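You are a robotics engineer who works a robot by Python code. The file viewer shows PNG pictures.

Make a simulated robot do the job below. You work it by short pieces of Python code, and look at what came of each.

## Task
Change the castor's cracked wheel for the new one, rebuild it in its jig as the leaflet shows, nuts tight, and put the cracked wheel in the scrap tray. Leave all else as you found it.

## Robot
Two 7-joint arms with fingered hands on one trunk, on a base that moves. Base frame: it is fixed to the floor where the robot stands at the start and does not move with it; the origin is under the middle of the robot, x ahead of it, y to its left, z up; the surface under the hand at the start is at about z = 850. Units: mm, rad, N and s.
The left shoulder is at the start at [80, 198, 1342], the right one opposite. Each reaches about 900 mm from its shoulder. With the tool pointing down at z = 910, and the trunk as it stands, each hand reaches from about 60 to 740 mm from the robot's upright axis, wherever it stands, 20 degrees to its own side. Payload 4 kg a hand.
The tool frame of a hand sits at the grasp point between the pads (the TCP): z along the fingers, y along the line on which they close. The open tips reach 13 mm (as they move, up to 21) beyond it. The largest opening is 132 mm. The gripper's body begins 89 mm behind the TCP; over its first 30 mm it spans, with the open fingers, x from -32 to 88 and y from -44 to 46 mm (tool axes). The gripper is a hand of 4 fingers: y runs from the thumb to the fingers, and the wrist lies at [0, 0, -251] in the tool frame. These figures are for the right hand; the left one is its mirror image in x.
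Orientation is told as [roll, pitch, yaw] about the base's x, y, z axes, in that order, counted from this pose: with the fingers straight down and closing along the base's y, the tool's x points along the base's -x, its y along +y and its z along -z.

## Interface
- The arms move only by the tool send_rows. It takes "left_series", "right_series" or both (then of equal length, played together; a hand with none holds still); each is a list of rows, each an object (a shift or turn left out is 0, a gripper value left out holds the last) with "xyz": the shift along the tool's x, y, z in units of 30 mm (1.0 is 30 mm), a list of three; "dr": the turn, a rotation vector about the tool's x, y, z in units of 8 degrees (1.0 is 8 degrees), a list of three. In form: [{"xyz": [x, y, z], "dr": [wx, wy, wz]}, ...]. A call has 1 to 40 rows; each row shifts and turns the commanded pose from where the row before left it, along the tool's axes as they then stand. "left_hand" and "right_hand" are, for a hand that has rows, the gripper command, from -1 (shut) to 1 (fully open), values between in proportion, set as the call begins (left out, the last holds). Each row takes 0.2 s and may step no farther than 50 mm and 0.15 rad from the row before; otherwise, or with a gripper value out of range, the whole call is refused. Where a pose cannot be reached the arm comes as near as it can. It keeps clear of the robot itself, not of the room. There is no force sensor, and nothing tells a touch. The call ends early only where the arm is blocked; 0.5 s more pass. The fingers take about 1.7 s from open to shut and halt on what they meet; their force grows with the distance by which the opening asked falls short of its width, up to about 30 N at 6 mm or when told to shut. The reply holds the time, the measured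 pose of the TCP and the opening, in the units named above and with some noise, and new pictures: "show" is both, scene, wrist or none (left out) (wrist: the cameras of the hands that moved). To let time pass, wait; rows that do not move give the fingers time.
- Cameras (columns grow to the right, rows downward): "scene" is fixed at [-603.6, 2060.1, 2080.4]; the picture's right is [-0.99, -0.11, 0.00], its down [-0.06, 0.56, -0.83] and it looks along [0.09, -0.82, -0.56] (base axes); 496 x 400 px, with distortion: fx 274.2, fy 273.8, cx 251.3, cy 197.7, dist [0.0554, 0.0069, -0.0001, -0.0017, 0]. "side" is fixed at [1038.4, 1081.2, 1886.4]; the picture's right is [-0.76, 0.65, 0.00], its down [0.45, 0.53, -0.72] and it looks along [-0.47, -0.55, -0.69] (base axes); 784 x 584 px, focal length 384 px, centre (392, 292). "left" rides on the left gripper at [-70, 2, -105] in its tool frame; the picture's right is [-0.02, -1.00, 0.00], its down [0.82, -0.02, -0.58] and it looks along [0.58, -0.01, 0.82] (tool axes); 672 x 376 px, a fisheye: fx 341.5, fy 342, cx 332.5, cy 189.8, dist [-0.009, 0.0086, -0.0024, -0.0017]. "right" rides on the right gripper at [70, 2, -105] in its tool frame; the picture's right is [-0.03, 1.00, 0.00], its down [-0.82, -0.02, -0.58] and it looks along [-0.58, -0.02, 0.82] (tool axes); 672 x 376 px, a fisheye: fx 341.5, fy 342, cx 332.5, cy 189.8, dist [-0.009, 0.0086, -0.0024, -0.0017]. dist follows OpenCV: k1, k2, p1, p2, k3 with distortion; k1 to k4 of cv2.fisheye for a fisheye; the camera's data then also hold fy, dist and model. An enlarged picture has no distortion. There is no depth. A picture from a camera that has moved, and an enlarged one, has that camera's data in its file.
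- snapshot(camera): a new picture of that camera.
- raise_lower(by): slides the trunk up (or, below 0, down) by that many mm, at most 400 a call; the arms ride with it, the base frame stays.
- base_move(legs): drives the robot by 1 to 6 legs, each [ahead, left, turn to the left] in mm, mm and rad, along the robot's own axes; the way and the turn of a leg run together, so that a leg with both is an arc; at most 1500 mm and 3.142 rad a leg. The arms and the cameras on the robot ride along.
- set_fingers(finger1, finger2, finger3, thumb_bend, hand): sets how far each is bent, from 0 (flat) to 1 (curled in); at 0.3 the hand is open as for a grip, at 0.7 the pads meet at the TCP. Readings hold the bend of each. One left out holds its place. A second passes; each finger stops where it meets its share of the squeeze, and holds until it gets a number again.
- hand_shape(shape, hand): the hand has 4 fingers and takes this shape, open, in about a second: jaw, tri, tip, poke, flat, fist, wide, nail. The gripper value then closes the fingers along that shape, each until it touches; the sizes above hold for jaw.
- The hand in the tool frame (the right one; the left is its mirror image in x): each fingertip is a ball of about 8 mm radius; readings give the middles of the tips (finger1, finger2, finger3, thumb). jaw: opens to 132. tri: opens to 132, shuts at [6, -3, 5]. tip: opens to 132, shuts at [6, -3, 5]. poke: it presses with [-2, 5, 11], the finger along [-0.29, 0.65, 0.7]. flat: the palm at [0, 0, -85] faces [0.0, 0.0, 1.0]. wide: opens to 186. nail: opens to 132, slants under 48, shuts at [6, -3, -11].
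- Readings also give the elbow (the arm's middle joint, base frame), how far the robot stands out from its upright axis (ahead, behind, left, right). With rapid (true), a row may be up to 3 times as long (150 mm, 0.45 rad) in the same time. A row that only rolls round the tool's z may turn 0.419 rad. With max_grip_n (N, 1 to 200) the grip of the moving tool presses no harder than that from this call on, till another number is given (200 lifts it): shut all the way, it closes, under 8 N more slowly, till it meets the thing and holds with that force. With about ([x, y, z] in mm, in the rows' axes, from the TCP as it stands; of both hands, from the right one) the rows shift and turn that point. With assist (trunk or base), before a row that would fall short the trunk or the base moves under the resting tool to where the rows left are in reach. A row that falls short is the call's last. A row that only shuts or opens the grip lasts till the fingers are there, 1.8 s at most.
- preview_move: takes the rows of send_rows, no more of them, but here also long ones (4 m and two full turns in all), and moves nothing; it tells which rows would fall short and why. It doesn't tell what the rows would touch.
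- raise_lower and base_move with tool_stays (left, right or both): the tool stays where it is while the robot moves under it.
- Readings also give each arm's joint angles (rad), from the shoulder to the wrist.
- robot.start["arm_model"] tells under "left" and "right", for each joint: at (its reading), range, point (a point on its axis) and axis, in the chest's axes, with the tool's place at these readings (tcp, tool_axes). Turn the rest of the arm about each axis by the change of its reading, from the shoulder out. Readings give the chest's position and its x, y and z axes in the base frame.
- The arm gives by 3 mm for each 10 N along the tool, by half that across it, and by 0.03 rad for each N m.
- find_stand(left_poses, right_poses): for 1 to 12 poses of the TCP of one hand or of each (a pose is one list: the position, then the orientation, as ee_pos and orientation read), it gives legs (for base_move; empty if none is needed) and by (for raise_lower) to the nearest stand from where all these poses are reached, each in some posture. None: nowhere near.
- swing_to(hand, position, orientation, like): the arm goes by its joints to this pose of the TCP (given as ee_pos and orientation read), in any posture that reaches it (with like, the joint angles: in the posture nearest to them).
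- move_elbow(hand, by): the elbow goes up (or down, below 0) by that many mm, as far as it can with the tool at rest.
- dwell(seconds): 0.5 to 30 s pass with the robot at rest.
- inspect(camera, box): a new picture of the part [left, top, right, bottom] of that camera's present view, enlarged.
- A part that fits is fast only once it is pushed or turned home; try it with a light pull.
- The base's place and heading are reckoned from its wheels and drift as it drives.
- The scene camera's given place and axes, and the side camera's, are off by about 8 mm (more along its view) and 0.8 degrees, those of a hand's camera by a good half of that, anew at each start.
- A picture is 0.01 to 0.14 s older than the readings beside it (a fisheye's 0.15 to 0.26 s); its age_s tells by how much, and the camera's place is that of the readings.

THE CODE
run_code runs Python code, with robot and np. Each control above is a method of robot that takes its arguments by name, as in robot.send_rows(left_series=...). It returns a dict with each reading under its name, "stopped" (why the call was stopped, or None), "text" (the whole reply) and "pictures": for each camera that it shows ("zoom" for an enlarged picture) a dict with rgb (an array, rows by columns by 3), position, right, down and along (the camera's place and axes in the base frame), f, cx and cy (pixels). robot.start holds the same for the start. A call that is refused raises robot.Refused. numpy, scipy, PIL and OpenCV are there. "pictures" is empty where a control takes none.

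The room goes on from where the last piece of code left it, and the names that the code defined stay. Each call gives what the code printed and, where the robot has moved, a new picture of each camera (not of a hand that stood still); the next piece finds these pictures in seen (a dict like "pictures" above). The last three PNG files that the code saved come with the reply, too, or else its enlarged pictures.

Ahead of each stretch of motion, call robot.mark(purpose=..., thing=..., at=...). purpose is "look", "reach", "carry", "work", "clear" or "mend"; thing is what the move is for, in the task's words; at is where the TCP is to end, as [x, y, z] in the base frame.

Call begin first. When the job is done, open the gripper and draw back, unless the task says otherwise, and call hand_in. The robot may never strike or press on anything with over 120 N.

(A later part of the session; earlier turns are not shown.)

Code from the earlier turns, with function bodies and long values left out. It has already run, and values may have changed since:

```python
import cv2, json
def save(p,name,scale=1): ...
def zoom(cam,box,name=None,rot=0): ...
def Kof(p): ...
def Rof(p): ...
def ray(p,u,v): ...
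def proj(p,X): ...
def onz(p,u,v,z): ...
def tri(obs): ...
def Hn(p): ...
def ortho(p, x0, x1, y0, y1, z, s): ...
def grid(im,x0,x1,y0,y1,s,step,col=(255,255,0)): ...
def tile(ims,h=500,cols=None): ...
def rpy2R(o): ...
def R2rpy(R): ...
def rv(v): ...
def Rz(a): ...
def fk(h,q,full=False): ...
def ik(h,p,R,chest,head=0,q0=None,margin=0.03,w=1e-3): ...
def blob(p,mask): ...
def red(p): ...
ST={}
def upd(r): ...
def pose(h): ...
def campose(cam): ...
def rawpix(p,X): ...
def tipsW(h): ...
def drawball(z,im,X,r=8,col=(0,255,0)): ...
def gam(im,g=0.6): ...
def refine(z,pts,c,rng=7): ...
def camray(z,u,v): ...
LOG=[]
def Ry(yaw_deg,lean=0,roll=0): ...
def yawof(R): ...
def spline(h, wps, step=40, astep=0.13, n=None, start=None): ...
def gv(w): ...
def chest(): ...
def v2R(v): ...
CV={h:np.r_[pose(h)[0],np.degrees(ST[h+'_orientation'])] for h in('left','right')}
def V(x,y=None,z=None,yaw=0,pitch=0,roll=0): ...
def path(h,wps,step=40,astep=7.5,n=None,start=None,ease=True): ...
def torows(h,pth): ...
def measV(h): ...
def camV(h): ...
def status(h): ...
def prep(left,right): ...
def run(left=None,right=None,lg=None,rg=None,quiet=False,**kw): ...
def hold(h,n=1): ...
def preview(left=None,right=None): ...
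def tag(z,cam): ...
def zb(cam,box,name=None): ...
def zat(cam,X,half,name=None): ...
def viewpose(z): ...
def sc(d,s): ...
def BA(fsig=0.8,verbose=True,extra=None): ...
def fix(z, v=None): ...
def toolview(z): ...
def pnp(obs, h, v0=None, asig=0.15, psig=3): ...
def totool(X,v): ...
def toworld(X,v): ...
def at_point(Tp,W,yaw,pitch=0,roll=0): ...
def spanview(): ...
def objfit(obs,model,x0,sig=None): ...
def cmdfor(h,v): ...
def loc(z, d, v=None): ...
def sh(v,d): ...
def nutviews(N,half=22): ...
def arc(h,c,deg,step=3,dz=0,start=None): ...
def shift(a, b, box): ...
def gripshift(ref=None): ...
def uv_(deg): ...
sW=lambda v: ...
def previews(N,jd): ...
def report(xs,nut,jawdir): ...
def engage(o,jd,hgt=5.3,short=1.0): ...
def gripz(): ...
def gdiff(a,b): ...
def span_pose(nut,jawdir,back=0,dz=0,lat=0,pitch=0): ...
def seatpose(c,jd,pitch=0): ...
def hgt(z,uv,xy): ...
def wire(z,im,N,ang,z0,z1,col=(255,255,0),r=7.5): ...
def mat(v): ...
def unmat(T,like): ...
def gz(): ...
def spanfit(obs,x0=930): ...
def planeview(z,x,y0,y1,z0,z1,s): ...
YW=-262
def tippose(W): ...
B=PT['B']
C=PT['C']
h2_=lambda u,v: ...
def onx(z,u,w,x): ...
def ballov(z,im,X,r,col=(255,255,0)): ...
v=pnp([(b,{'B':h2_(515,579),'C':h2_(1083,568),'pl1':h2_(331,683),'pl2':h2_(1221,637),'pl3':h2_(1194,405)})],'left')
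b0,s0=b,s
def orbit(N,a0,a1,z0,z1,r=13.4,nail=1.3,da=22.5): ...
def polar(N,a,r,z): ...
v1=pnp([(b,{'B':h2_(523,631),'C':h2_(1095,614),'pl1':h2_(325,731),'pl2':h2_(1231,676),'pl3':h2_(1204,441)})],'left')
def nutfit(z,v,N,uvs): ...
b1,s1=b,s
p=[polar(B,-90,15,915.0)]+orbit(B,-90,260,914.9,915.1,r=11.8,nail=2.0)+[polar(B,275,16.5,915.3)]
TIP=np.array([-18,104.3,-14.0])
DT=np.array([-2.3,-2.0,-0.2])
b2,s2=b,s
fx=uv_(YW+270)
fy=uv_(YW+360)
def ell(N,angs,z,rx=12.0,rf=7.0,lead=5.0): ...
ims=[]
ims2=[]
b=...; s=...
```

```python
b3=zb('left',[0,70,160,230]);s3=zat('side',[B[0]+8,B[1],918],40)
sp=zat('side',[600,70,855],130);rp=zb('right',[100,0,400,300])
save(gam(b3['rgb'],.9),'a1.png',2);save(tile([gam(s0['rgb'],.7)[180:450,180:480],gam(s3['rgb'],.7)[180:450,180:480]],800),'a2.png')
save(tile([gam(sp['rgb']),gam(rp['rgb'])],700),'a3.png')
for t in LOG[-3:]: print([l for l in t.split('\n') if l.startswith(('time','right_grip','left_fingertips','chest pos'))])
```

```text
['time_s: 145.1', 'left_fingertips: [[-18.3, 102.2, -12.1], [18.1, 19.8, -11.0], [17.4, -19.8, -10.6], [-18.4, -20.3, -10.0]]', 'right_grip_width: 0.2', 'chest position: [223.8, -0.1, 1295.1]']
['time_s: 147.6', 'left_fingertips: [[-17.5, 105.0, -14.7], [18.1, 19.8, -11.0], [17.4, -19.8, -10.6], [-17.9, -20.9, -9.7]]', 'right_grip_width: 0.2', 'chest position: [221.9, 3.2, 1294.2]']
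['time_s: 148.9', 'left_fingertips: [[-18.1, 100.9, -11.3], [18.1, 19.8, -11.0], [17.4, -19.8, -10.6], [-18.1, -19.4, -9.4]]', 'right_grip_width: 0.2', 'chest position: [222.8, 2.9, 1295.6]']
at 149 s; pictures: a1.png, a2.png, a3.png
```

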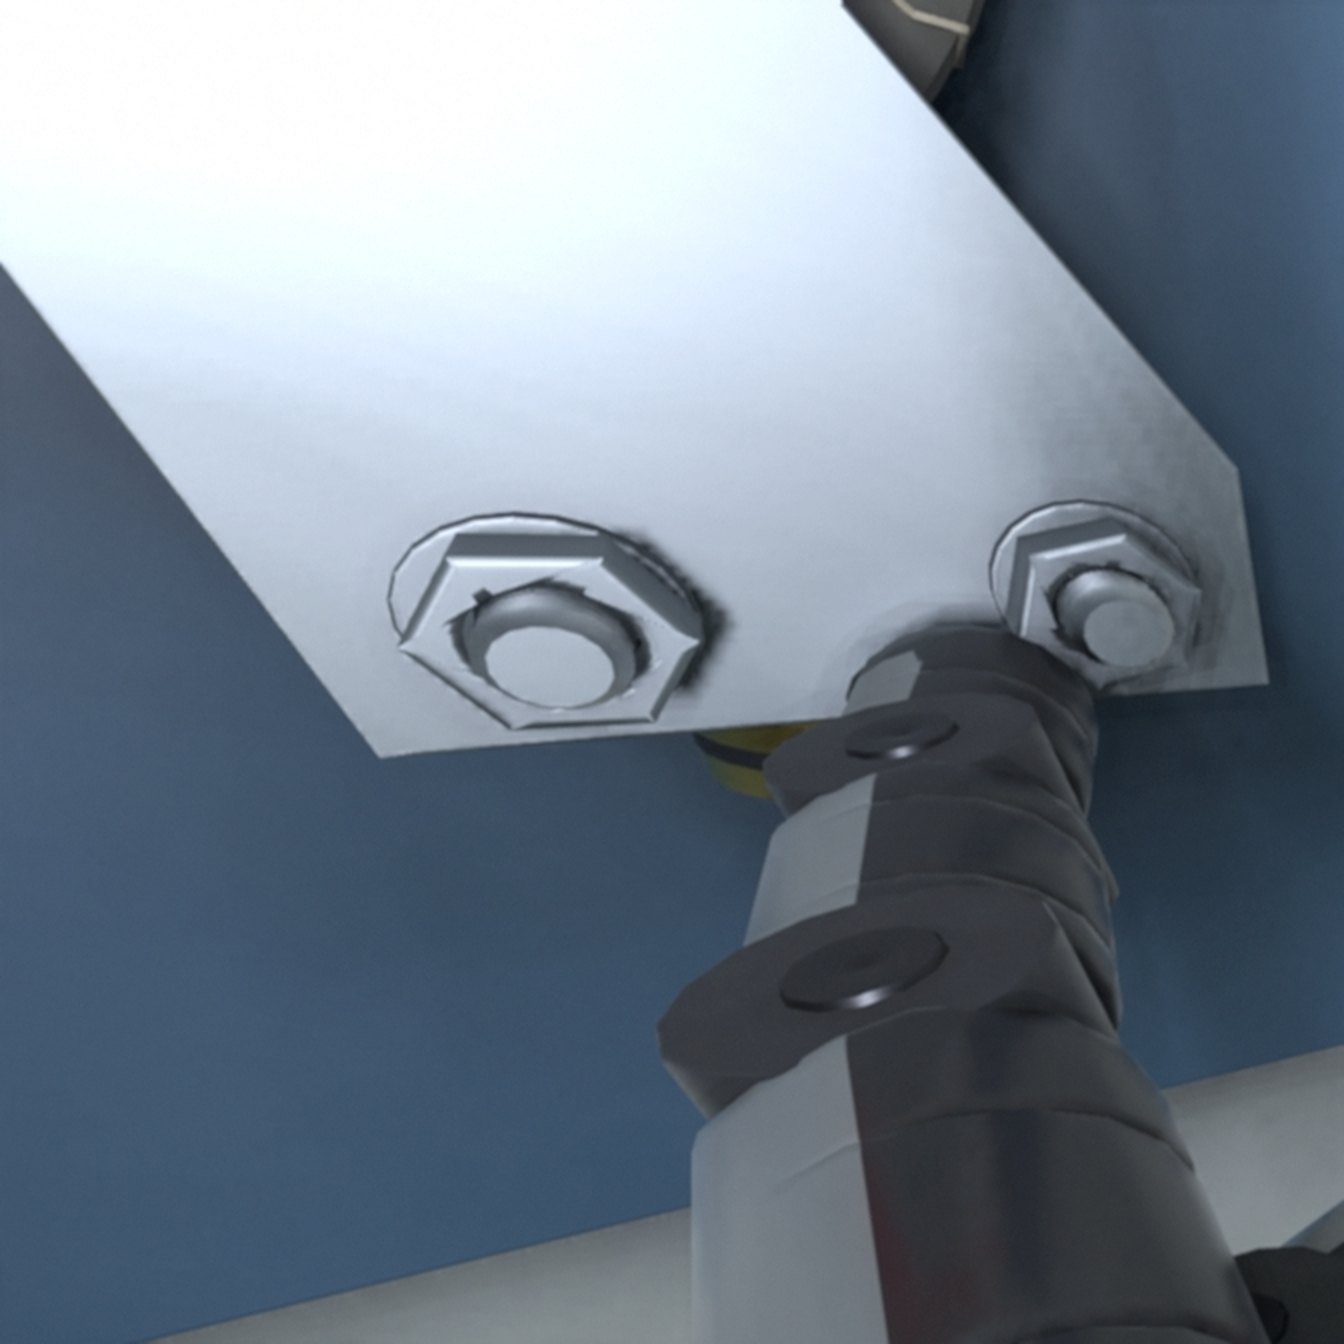

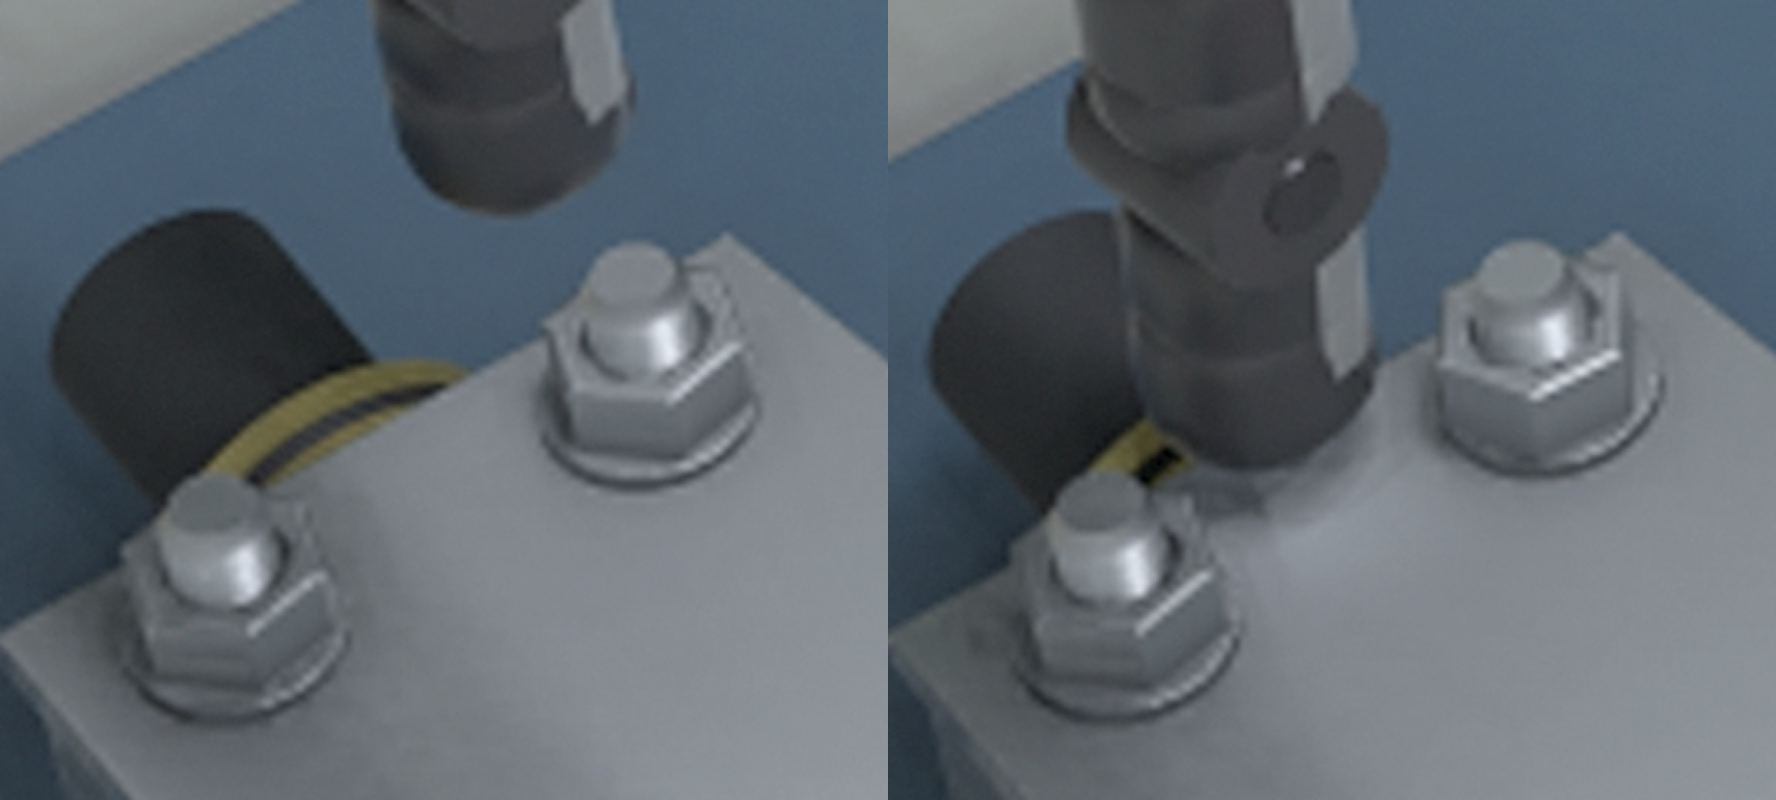

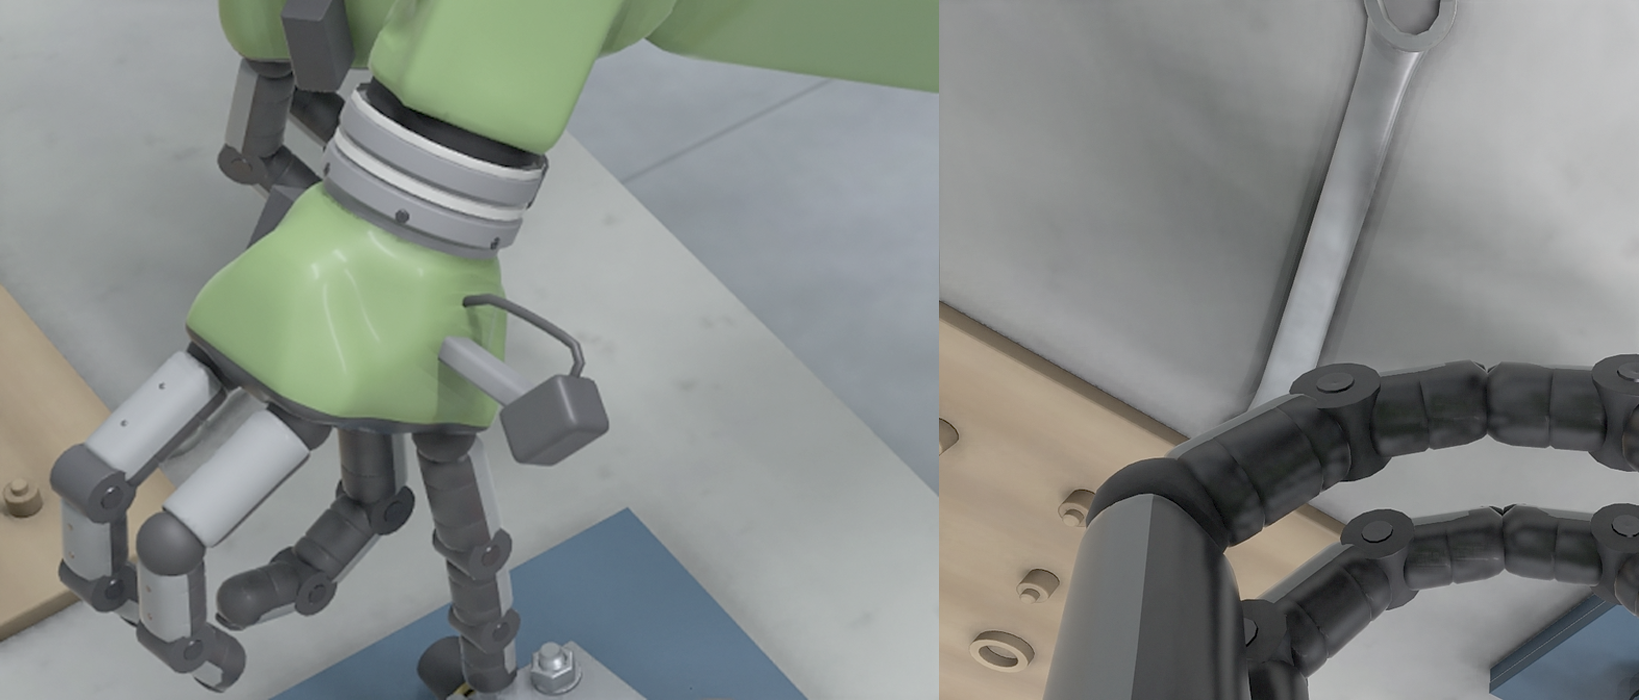

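```python
v3=pnp([(b3,{'B':h2_(549,667),'C':h2_(1128,633),'pl1':h2_(381,758),'pl2':h2_(1269,684),'pl3':h2_(1238,467)})],'left')
nutfit(b3,v3,B,[h2_(*q) for q in[(451,564),(602,562),(696,643),(650,717),(515,722),(408,645)]])
for z,d in((b0,[(524,840),(558,1095)]),(b1,[(493,849),(483,1121)]),(b2,[(487,848),(568,1091)]),(b3,[(901,735),(865,968)])):
    print([onx(z,*h2_(*q),-27).round(1) for q in d])
print(toworld(TIP,v3)-B)
print(b3['f'],b3['cx'],b3['cy'],b2['f'],b2['cx'],b2['cy'])
```

```text
pnp [ 769.35  251.85  970.63  -40.72   -0.07 -262.28] d [-1.99 -3.84 -2.43  0.28 -0.07 -0.28] res 0.255
nut top: res 0.15 z 915.70 r 6.88 ang -4.8
[array([-27. ,  88.8, -30.7]), array([-27. ,  66.8, -54.5])]
[array([-27. ,  89.6, -31.8]), array([-27. ,  68.6, -56.5])]
[array([-27. ,  90.1, -31.7]), array([-27. ,  66.6, -54.2])]
[array([-27. ,  80.7, -23.5]), array([-27. ,  62.8, -50.7])]
[  6.67214632 -12.56483135  -7.21365161]
642.8 1030.0 463.2 713.5 1015.2 501.1
at 149 s; pictures: none, as the robot has not moved
```

```python
save(tile([ims[0][250:430,140:340],ims[1][290:470,370:570],ims[2][220:400,180:380]],590),'a1.png')
```

```text
at 149 s; pictures: a1.png
```

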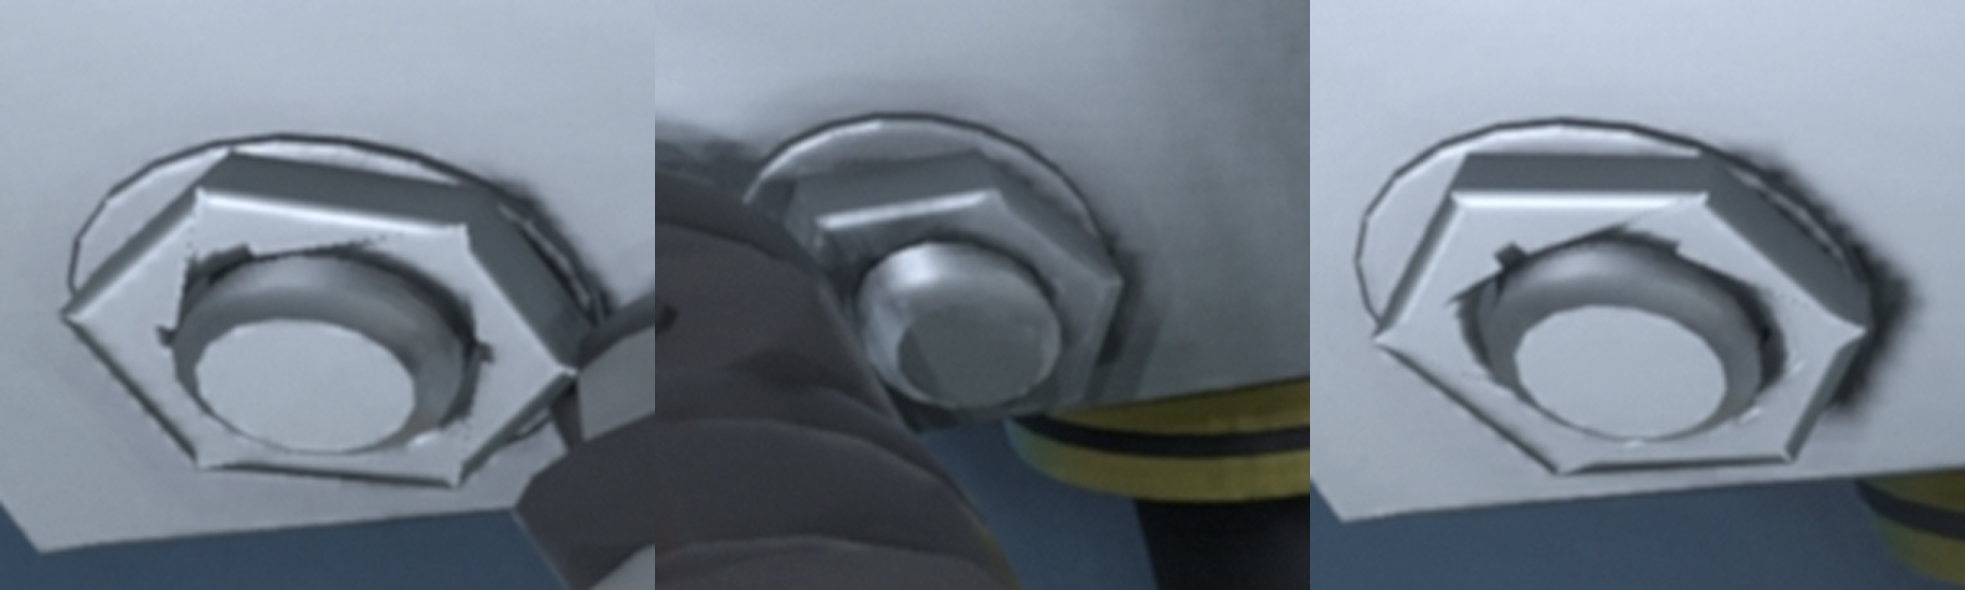

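```python
P2=np.array([18,0,5.])
g=at_point(P2,[B[0]-9+2,B[1]+2,931],-180)
robot.mark(purpose='reach',thing='nut',at=list(g[:3]))
upd(robot.set_fingers(finger2=0.655,finger3=0.655,hand='left'));print(ST['left_fingertips'],ST['left_bend'])
c=CV['left'];w0=toworld(P2,c);w1=toworld(P2,g);p=[sh(c,[0,0,8])]
for f in np.r_[.04,np.linspace(.12,.96,11),1]:
    o=c[3:]+(g[3:]-c[3:])*f;W=w0+(w1-w0)*f+[0,0,16*(1-f)]
    p.append(at_point(P2,W,o[2],o[1],o[0]))
print(np.round([toworld(TIP,q)[2] for q in p]))
run(left=p+[p[-1]])
print(ST['left_fingertips'],ST['left_bend'])
b=zb('left',[200,110,460,370]);s=zat('side',[B[0]+8,B[1],925],55)
save(gam(b['rgb'],.8),'a1.png',2);save(gam(s['rgb'],.7),'a2.png')
```

```text
[[-17.8, 104.8, -14.0], [18.6, 12.2, 2.4], [18.1, -11.9, 1.9], [-18.1, -19.4, -9.4]] [0.0, 0.69, 0.69, 0.51]
[923. 932. 933. 934. 935. 937. 939. 940. 942. 944. 946. 947. 949. 950.]
153.6 l cmd [ 647.9  272.5  936.     0.     0.  -180. ] err [-3.37 -2.38  0.   -0.11 -0.23 -0.09] camerr [-0.65 -0.8   0.21 -0.18 -0.16 -0.21] w 108.6 q [0.206, -0.637, 1.611, 1.033, 1.134, -2.686, -0.642] chestz 1292.2
[[-17.8, 102.7, -13.2], [18.4, 15.8, 4.7], [18.1, -15.6, 4.3], [-18.1, -19.4, -9.4]] [0.01, 0.65, 0.65, 0.97]
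at 154 s; pictures: scene, left, side, a1.png, a2.png
```

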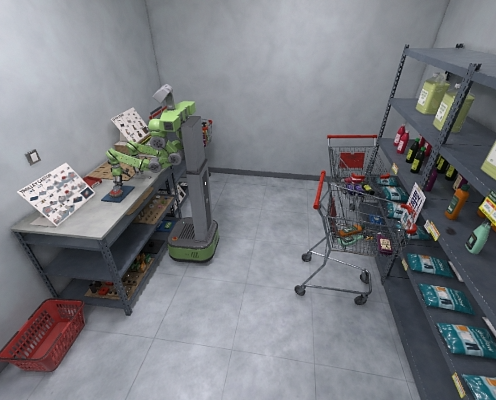

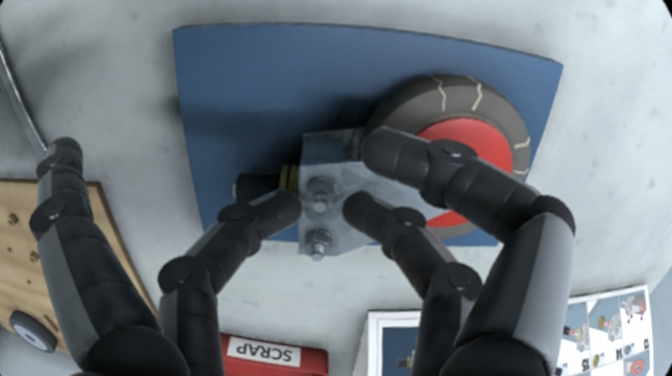

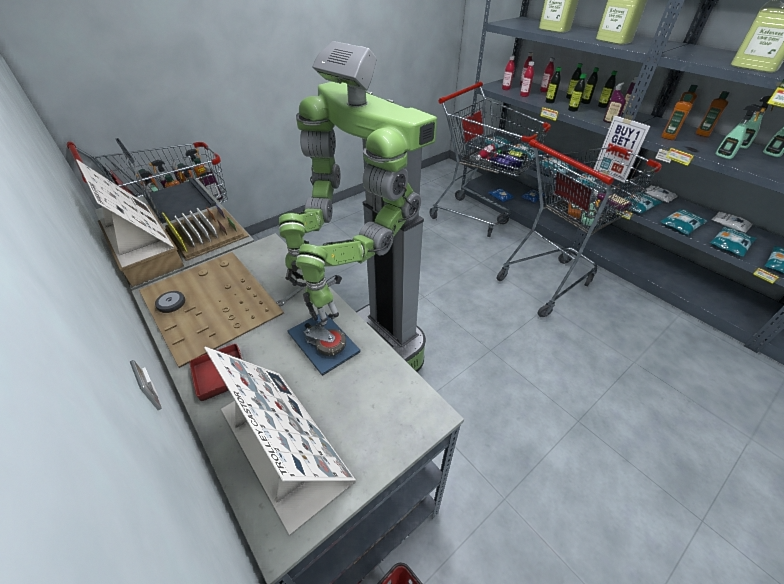

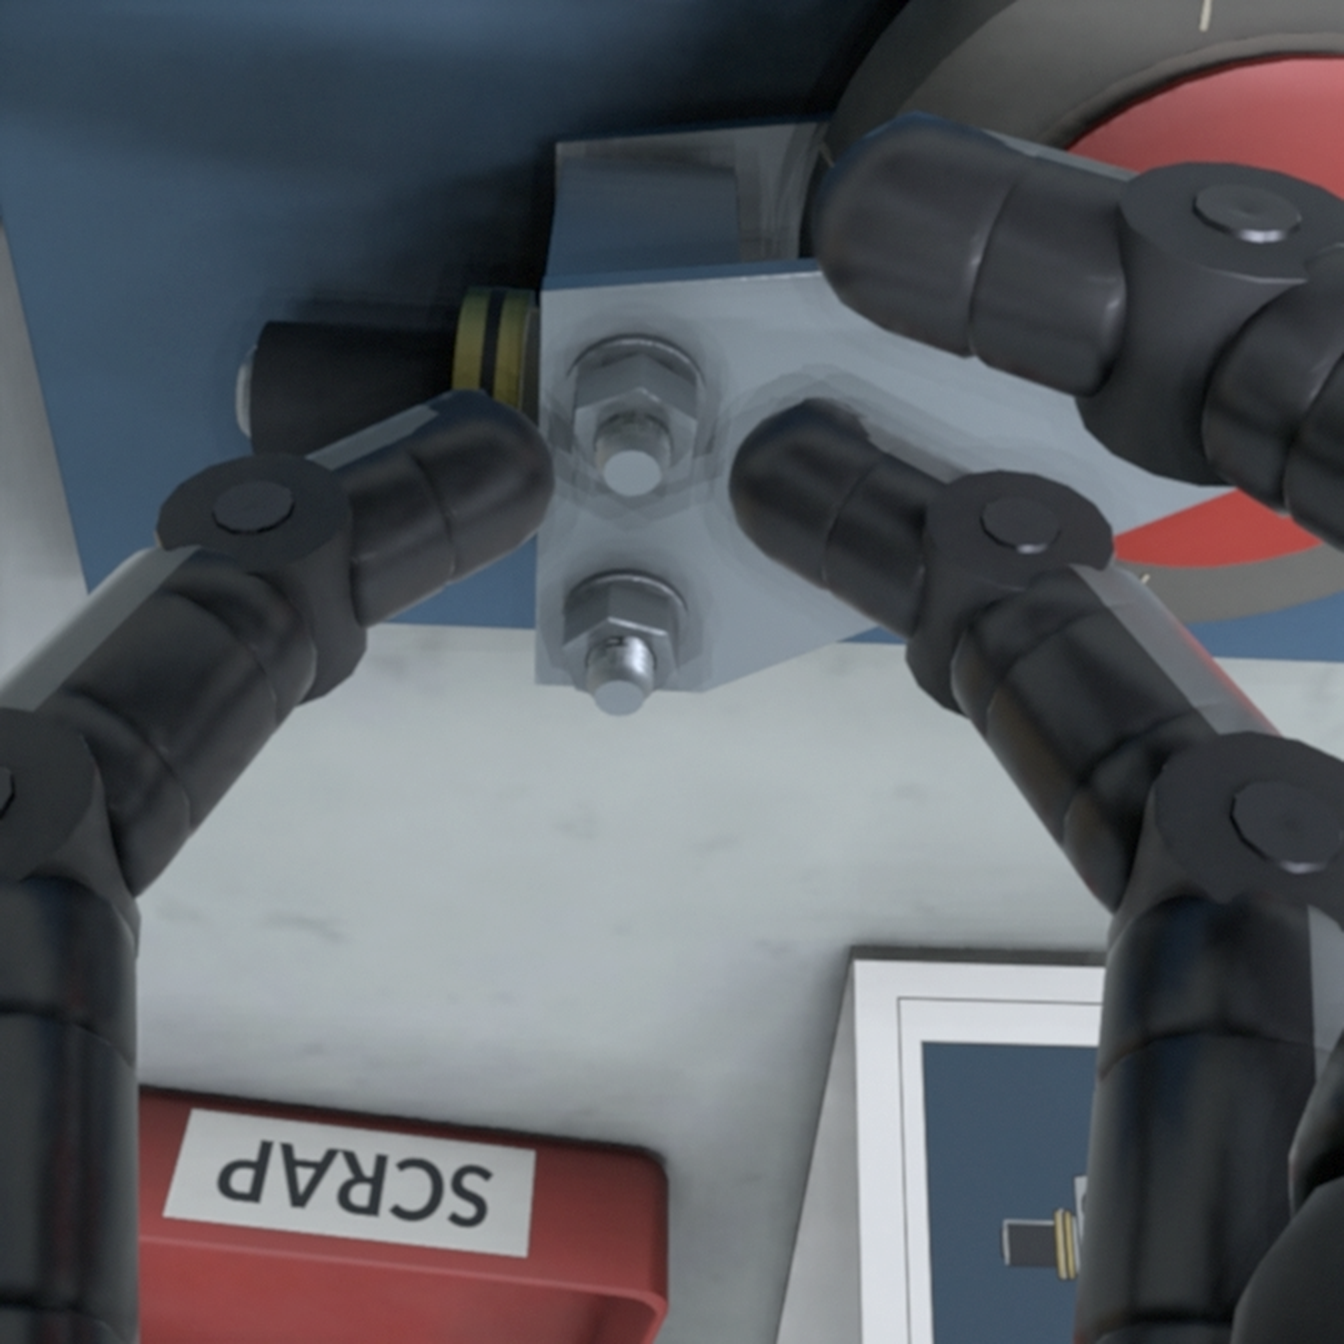

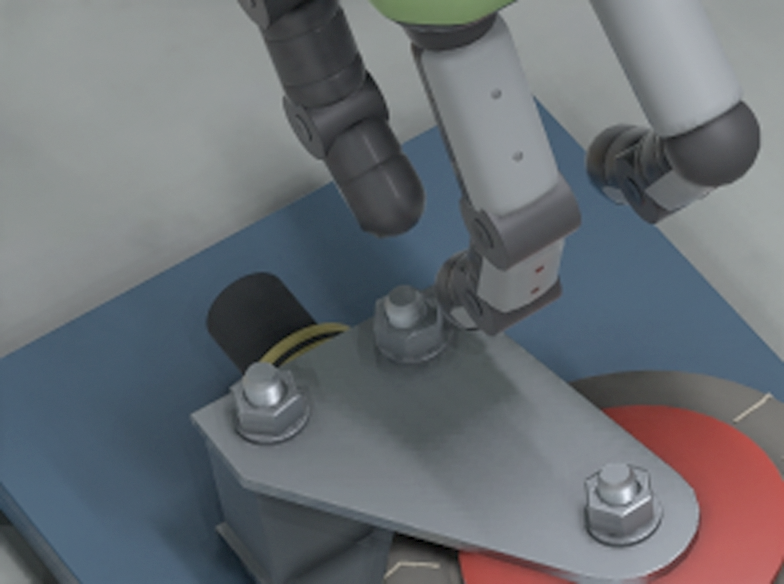

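```python
v=pnp([(b,{'B':h2_(631,472),'C':h2_(619,697),'pl1':h2_(543,290),'pl2':h2_(537,684),'pl3':h2_(700,692)})],'left')
P2=np.array([18.1,0,4.7]);DT=toworld(P2,v)-toworld(P2,CV['left']);print(toworld(P2,v)-B,DT)
def pp(N,dx,dy,z,yaw=-180,P=None):
    P=P2 if P is None else P
    return at_point(P,np.r_[N[:2],z]+Rz(np.radians(yaw+180))@np.array([dx,dy,0])-DT,yaw)
def loops(N,k,z0,z1,ccw=True,X=10,Y=8,yaw=-180,P=None):
    half=[(-.95,.75),(-.55,1),(0,.95),(.55,1),(.95,.75),(1,0)];pts=(half+[(-a,-b) for a,b in half])*int(np.ceil(k));pts=pts[:int(round(12*k))]
    return [pp(N,X*a,Y*b*(1 if ccw else -1),z0+(z1-z0)*(i+1)/len(pts),yaw,P) for i,(a,b) in enumerate(pts)]
p=[pp(B,-10,0,925),pp(B,-10,0,918),pp(B,-10,0,915.4)]+loops(B,2,915.4,915.6)
robot.mark(purpose='work',thing='nut',at=list(p[-1][:3]))
run(left=p+[p[-1]])
print(ST['left_fingertips'],ST['left_bend'])
b=zb('left',[265,150,395,290]);s=zat('side',[B[0]+8,B[1],918],40)
save(gam(b['rgb'],.7),'a1.png',2);save(gam(s['rgb'],.7),'a2.png')
```

```text
pnp [ 647.14  271.3   936.89   -0.09   -0.38 -179.91] d [-0.73 -1.18  0.89 -0.09 -0.38  0.09] res 0.36
[-7.6586674   0.85764778 11.63701467] [-0.7586674  -1.14235222  0.77306935]
159.4 l cmd [ 645.5  271.6  919.5    0.     0.  -180. ] err [-1.63 -1.52  2.57 -0.11 -0.11 -0.21] camerr [-0.1   0.67  1.   -0.26 -0.15 -0.23] w 108.7 q [0.204, -0.63, 1.548, 1.079, 1.108, -2.656, -0.667] chestz 1290.5
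[[-17.8, 102.7, -13.2], [18.4, 15.8, 4.7], [17.4, -11.6, 6.0], [-17.5, -21.7, -10.0]] [0.01, 0.65, 0.68, 0.99]
at 159 s; pictures: scene, left, side, a1.png, a2.png
```

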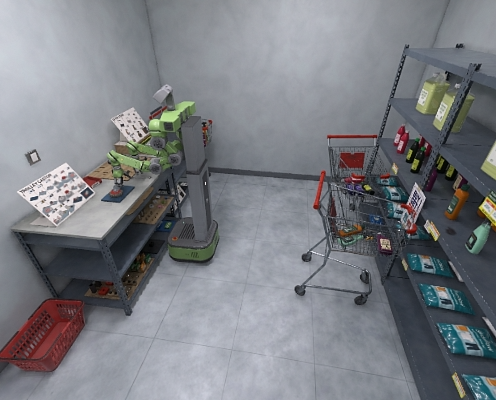

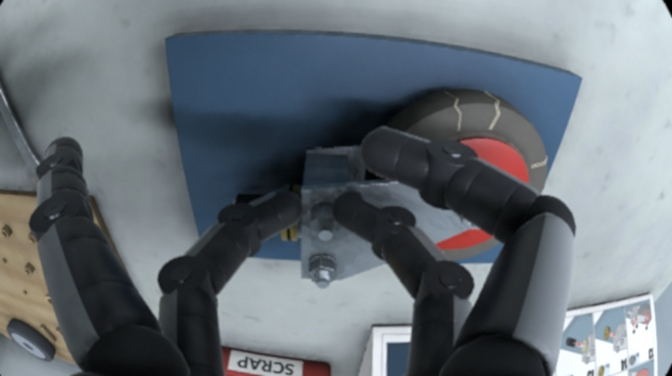

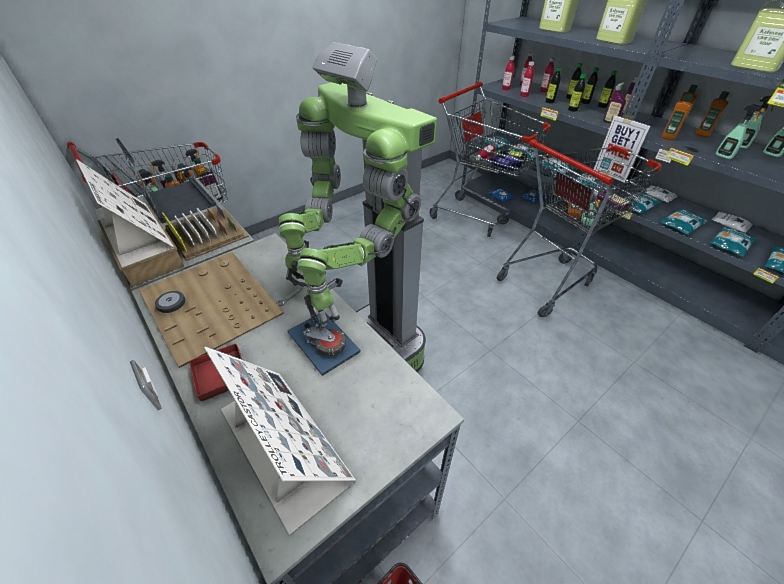

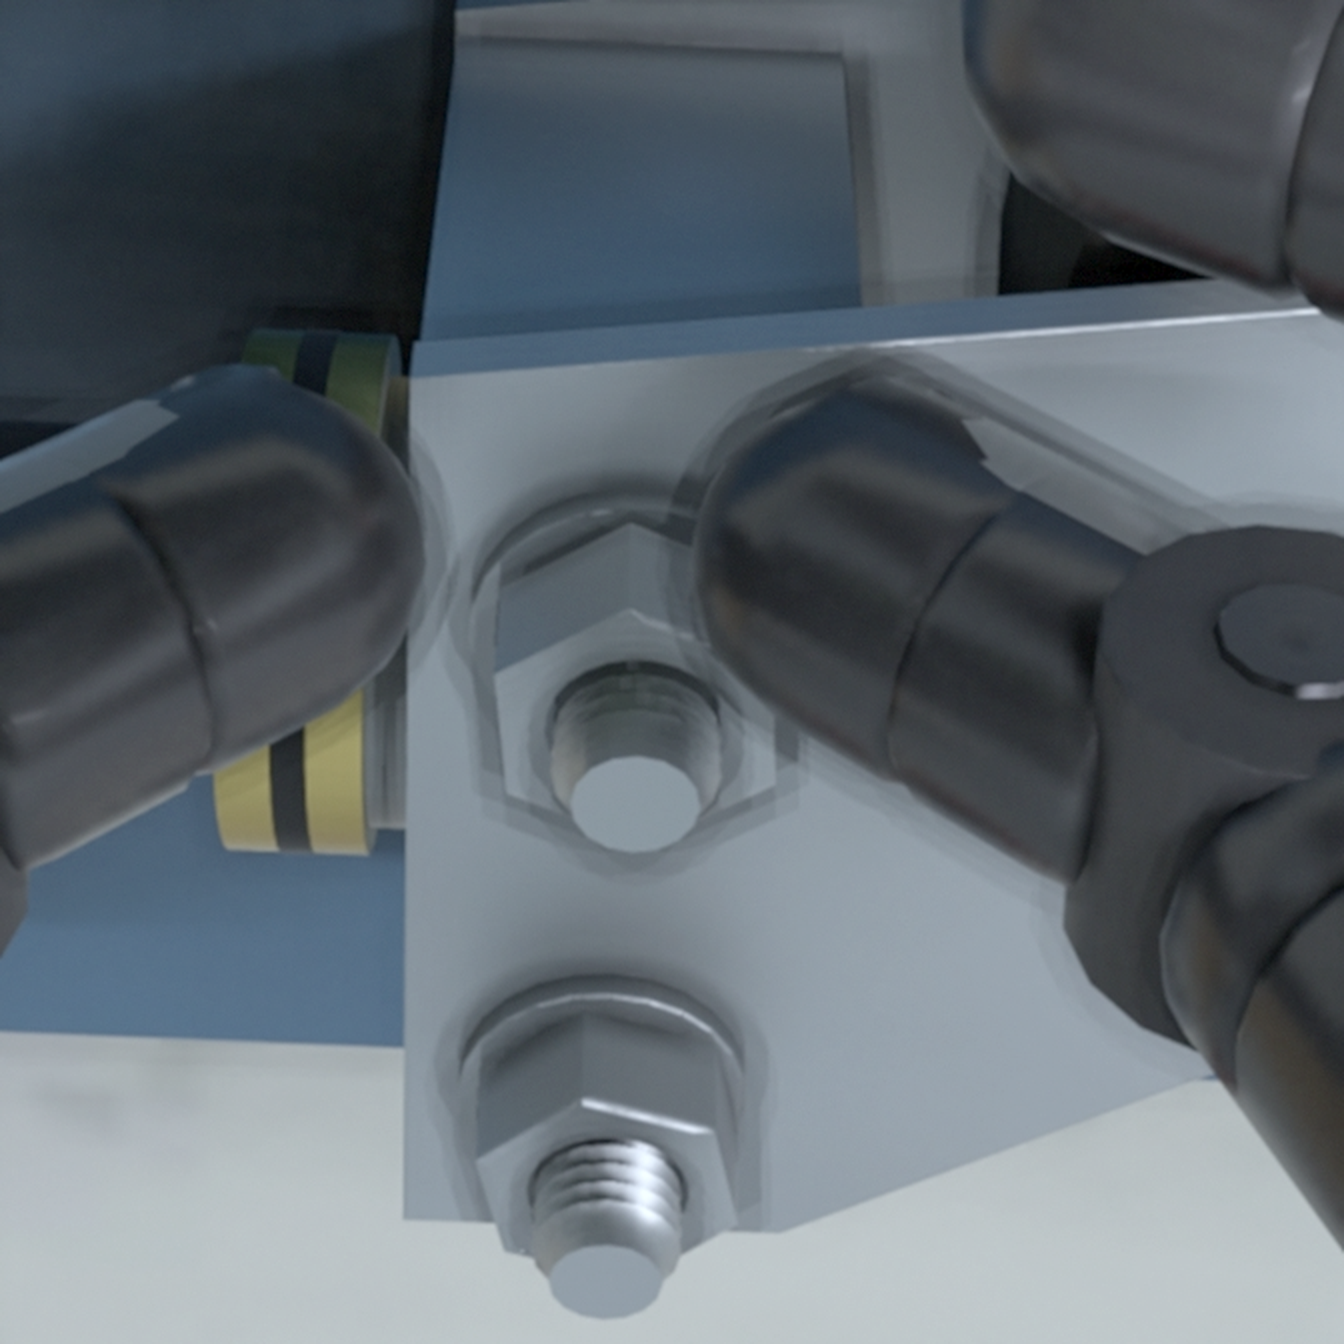

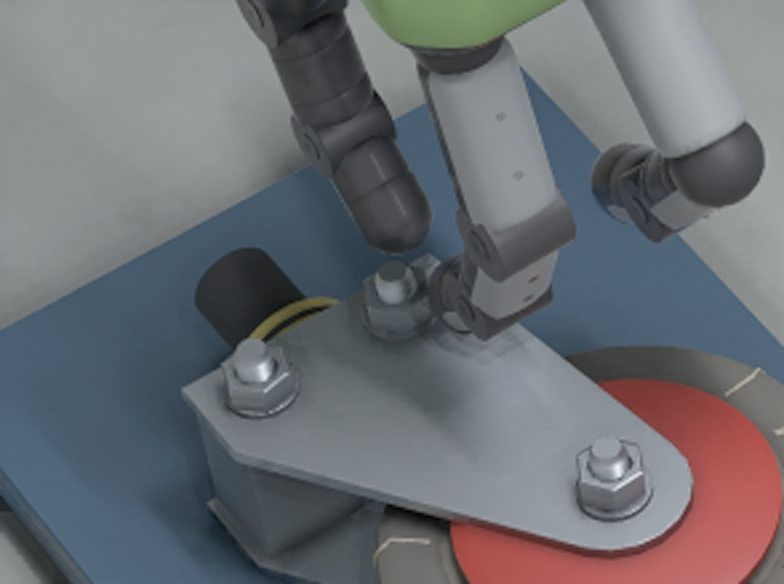

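```python
v=pnp([(b,{'B':h2_(636,804),'C':h2_(606,1281),'pl1':h2_(411,377),'pl2':h2_(404,1219),'pl3':h2_(780,1232)})],'left')
print(toworld(P2,v)-B,toworld(P2,v)-toworld(P2,CV['left']))
def oncyl(zf,uv,N,r,near=True):
    d=ray(zf,*uv);o=zf['position'][:2]-N[:2];a=d[:2]@d[:2];bq=o@d[:2];c=o@o-r*r;D=max(bq*bq-a*c,0);t=(-bq+(-1 if near else 1)*np.sqrt(D))/a
    X=zf['position']+t*d;return round(X[2],2),round(np.degrees(np.arctan2(X[1]-N[1],X[0]-N[0])),1)
zf=fix(b,v)
print('B',oncyl(zf,h2_(632,610),B,7.5),oncyl(zf,h2_(631,524),B,7.5),oncyl(zf,h2_(496,674),B,7.5))
print('C',oncyl(zf,h2_(583,1098),C,7.5),oncyl(zf,h2_(584,1016),C,7.5))
print([oncyl(zf,h2_(*q),C,4.0) for q in[(608,1141),(608,1158),(608,1178),(608,1200)]])
```

```text
pnp [ 645.99  268.61  919.04   -0.32   -0.06 -180.19] d [ 0.46 -3.   -0.49 -0.32 -0.06 -0.19] res 0.39
[-8.78302759 -1.89661146 -6.1149781 ] [ 0.45830501 -3.03896368 -0.50585407]
B (np.float64(916.06), np.float64(-178.5)) (np.float64(909.78), np.float64(-177.4)) (np.float64(916.58), np.float64(-122.3))
C (np.float64(914.59), np.float64(-172.5)) (np.float64(908.89), np.float64(-171.7))
[(np.float64(914.43), np.float64(175.2)), (np.float64(915.57), np.float64(174.8)), (np.float64(916.89), np.float64(174.4)), (np.float64(918.32), np.float64(174.0))]
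at 159 s; pictures: none, as the robot has not moved
```

```python
b=zb('left',[150,110,510,376])
im=gam(planeview(b,18,-70,70,-60,25,11),.6).copy();im2=gam(planeview(b,9,-70,70,-60,25,11),.6).copy()
def gr(im,y0,y1,z0,z1,s):
    for y in range(y0,y1+1,10):
        for zz in range(z0,z1+1,10): cv2.drawMarker(im,(int((y1-y)*s),int((zz-z0)*s)),(255,255,0),0,7)
        cv2.putText(im,str(y),(int((y1-y)*s)-10,12),0,.5,(255,0,0))
    for zz in range(z0,z1+1,10): cv2.putText(im,str(zz),(0,int((zz-z0)*s)+4),0,.5,(255,0,0))
gr(im2,-70,70,-60,25,11);save(im2,'a1.png')
```

```text
at 159 s; pictures: a1.png
```

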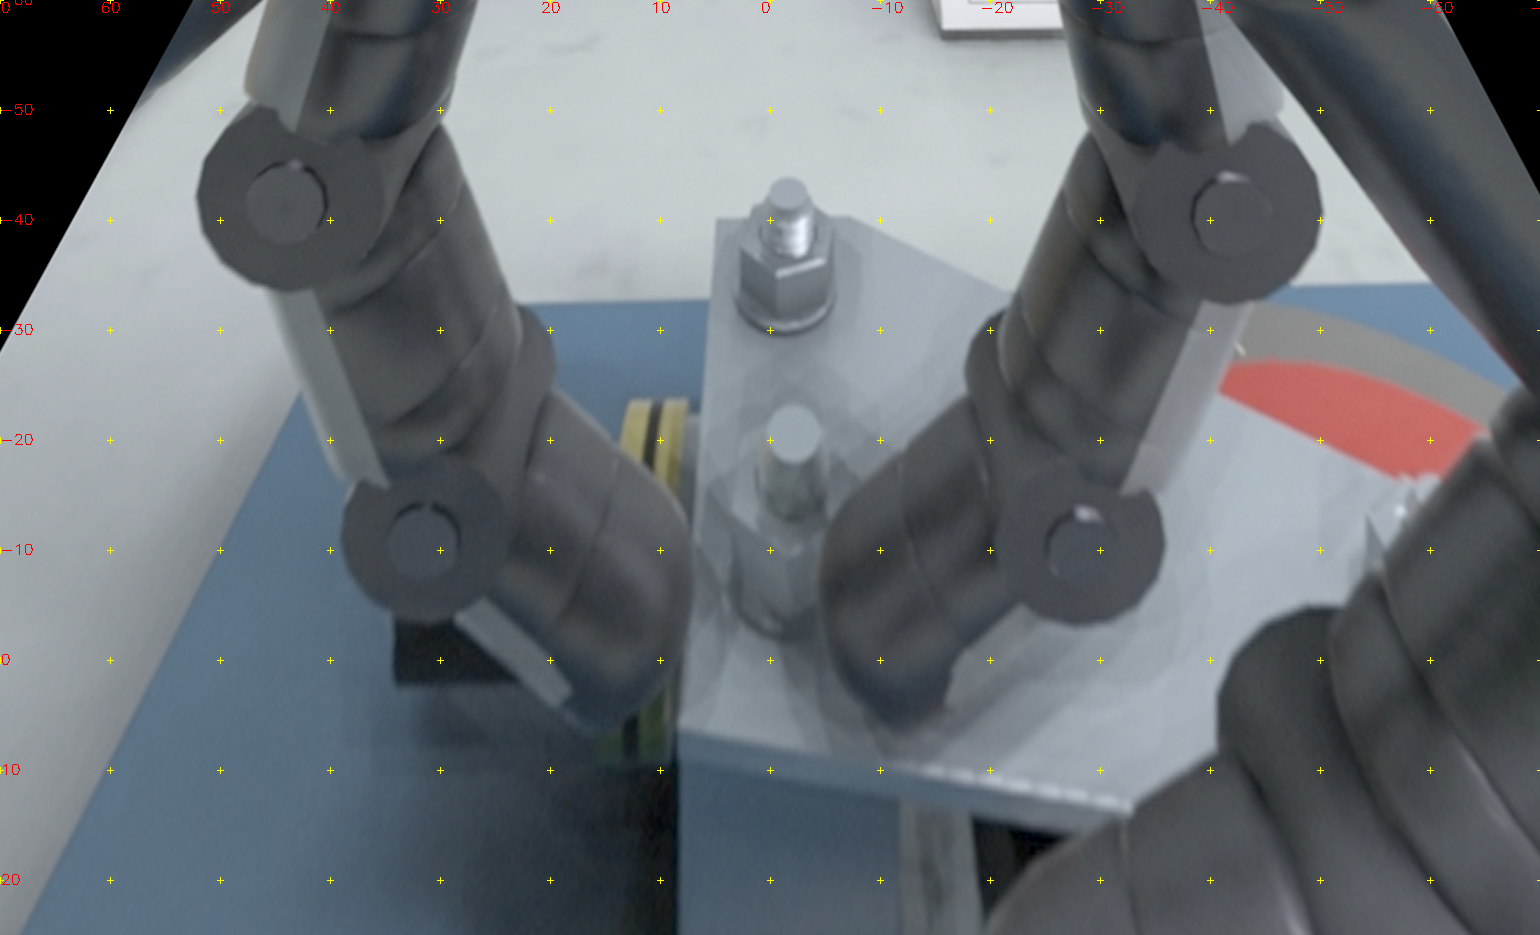

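```python
DT=np.array([-0.5,-1.3,0.3])
def rollto(h,P,yaw,do=True,**kw):
    v0=CV[h].copy();d=yaw-v0[5];n=int(np.ceil(abs(d)/23.9+0.5));w=np.ones(n)
    if n>2: w[0]=w[-1]=0.75
    w=w/w.sum()*d
    rows=[{'dr':[0,0,-a/8]} for a in w]
    a={h+'_series':rows,'about':[float(P[0]),float(P[1]),0.0]}
    if not do: print(robot.preview_move(**a)['text']);return
    r=upd(robot.send_rows(**a,**kw));LOG.append(r['text'])
    CV[h]=at_point(P,toworld(P,v0),yaw,v0[4],v0[3])
    extra=[l for l in r['text'].split('\n') if l.split(':')[0] not in ST]
    if r['stopped'] or extra or 'now the measured' in r['text']: print('!!',r['stopped'],extra);CV[h]=measV(h);raise RuntimeError('stopped')
    print(ST['time_s'],'yaw',yaw,'err',(measV(h)-CV[h]).round(1),'tips',ST[h+'_fingertips'][1:3],'q7',ST[h+'_joint angles'][6])
def pads(b,h='left'):
    r=upd(robot.set_fingers(finger2=b,finger3=b,hand=h));print(' ',ST['time_s'],'pads',ST[h+'_fingertips'][1:3])
run(left=[pp(B,-4,0,916.8),pp(B,0,0,917.4)],max_grip_n=8)
rollto('left',P2,20,do=False)
pads(0.72)
b=zb('left',[265,150,395,290]);save(gam(b['rgb'],.7),'a1.png',1.5)
```

```text
160.3 l cmd [ 655.3  271.8  921.8    0.     0.  -180. ] err [-2.07 -2.18  0.9  -0.11 -0.23 -0.21] camerr [-2.31 -1.56 -0.36 -0.11 -0.3  -0.15] w 108.7 q [0.197, -0.59, 1.546, 1.04, 1.107, -2.656, -0.66] chestz 1290.5
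every row is in reach
left fingertips at the last pose, as now bent (base frame): [[671.0, 379.0, 935.0], [667.0, 285.0, 917.0], [676.0, 259.0, 916.0], [713.0, 264.0, 932.0]]
  161.2 pads [[18.1, 12.7, 5.9], [17.5, -12.0, 6.3]]
at 161 s; pictures: scene, left, side, a1.png
```

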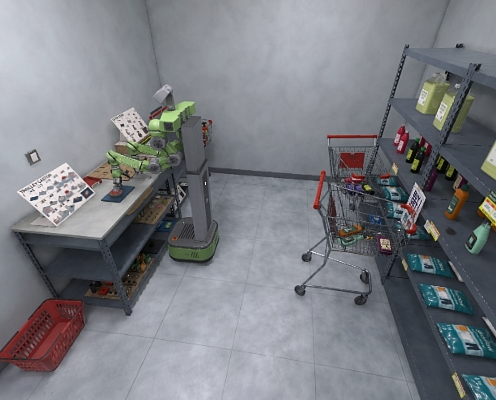

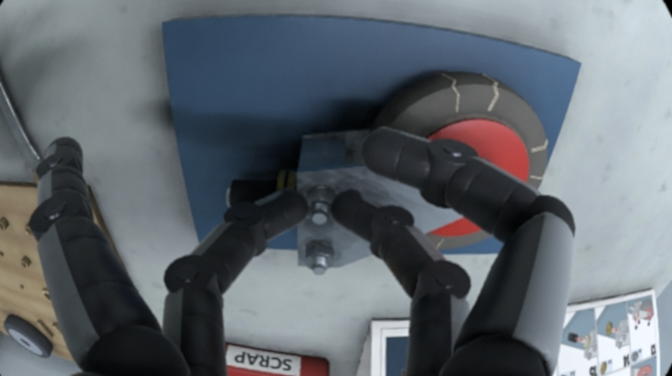

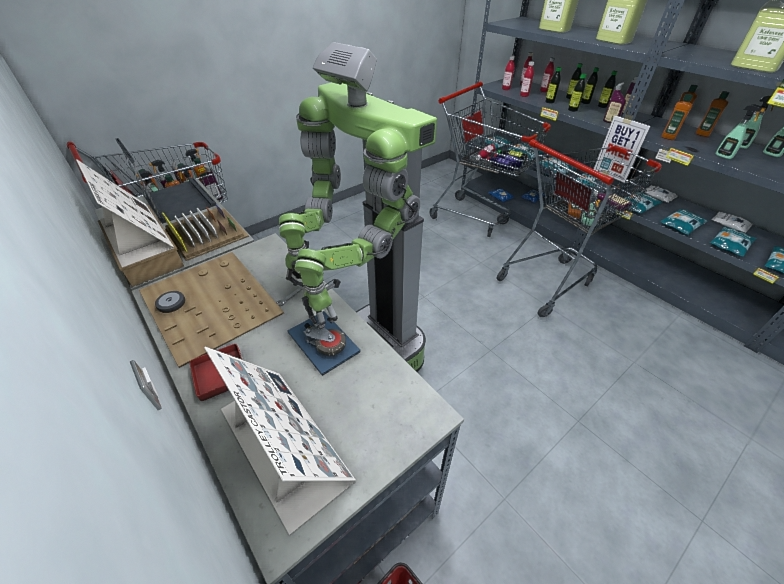

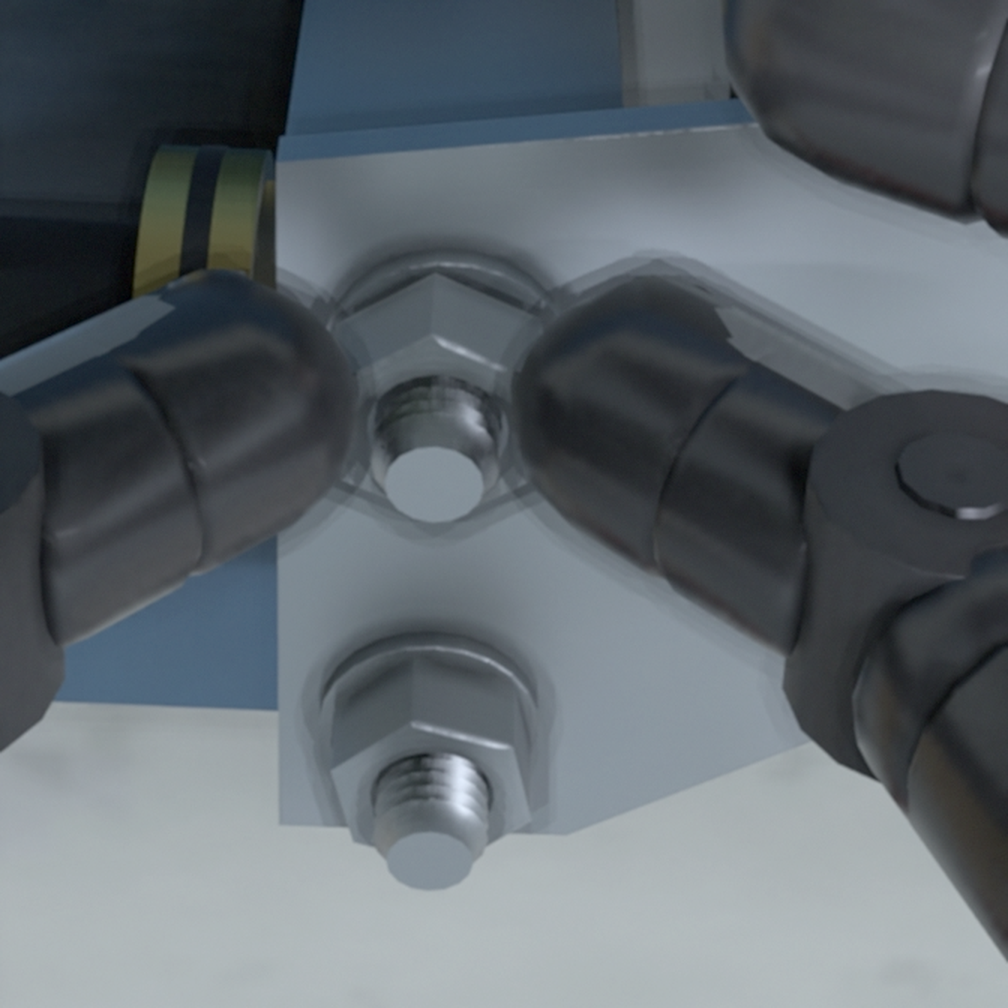

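```python
rollto('left',P2,20)
b=zb('left',[265,150,395,290]);s=zat('side',[B[0]+8,B[1],918],40)
save(gam(b['rgb'],.7),'a1.png',1.5);save(gam(s['rgb'],.7),'a2.png')
```

```text
Traceback (most recent call last):
  File "code108", line 1, in <module>
    rollto('left',P2,20)
    ~~~~~~^^^^^^^^^^^^^^
  File "code107", line 9, in rollto
    r=upd(robot.send_rows(**a,**kw));LOG.append(r['text'])
          ~~~~~~~~~~~~~~~^^^^^^^^^^
Refused: row 1 steps farther than a row can; nothing moved
at 161 s; pictures: scene, side
```

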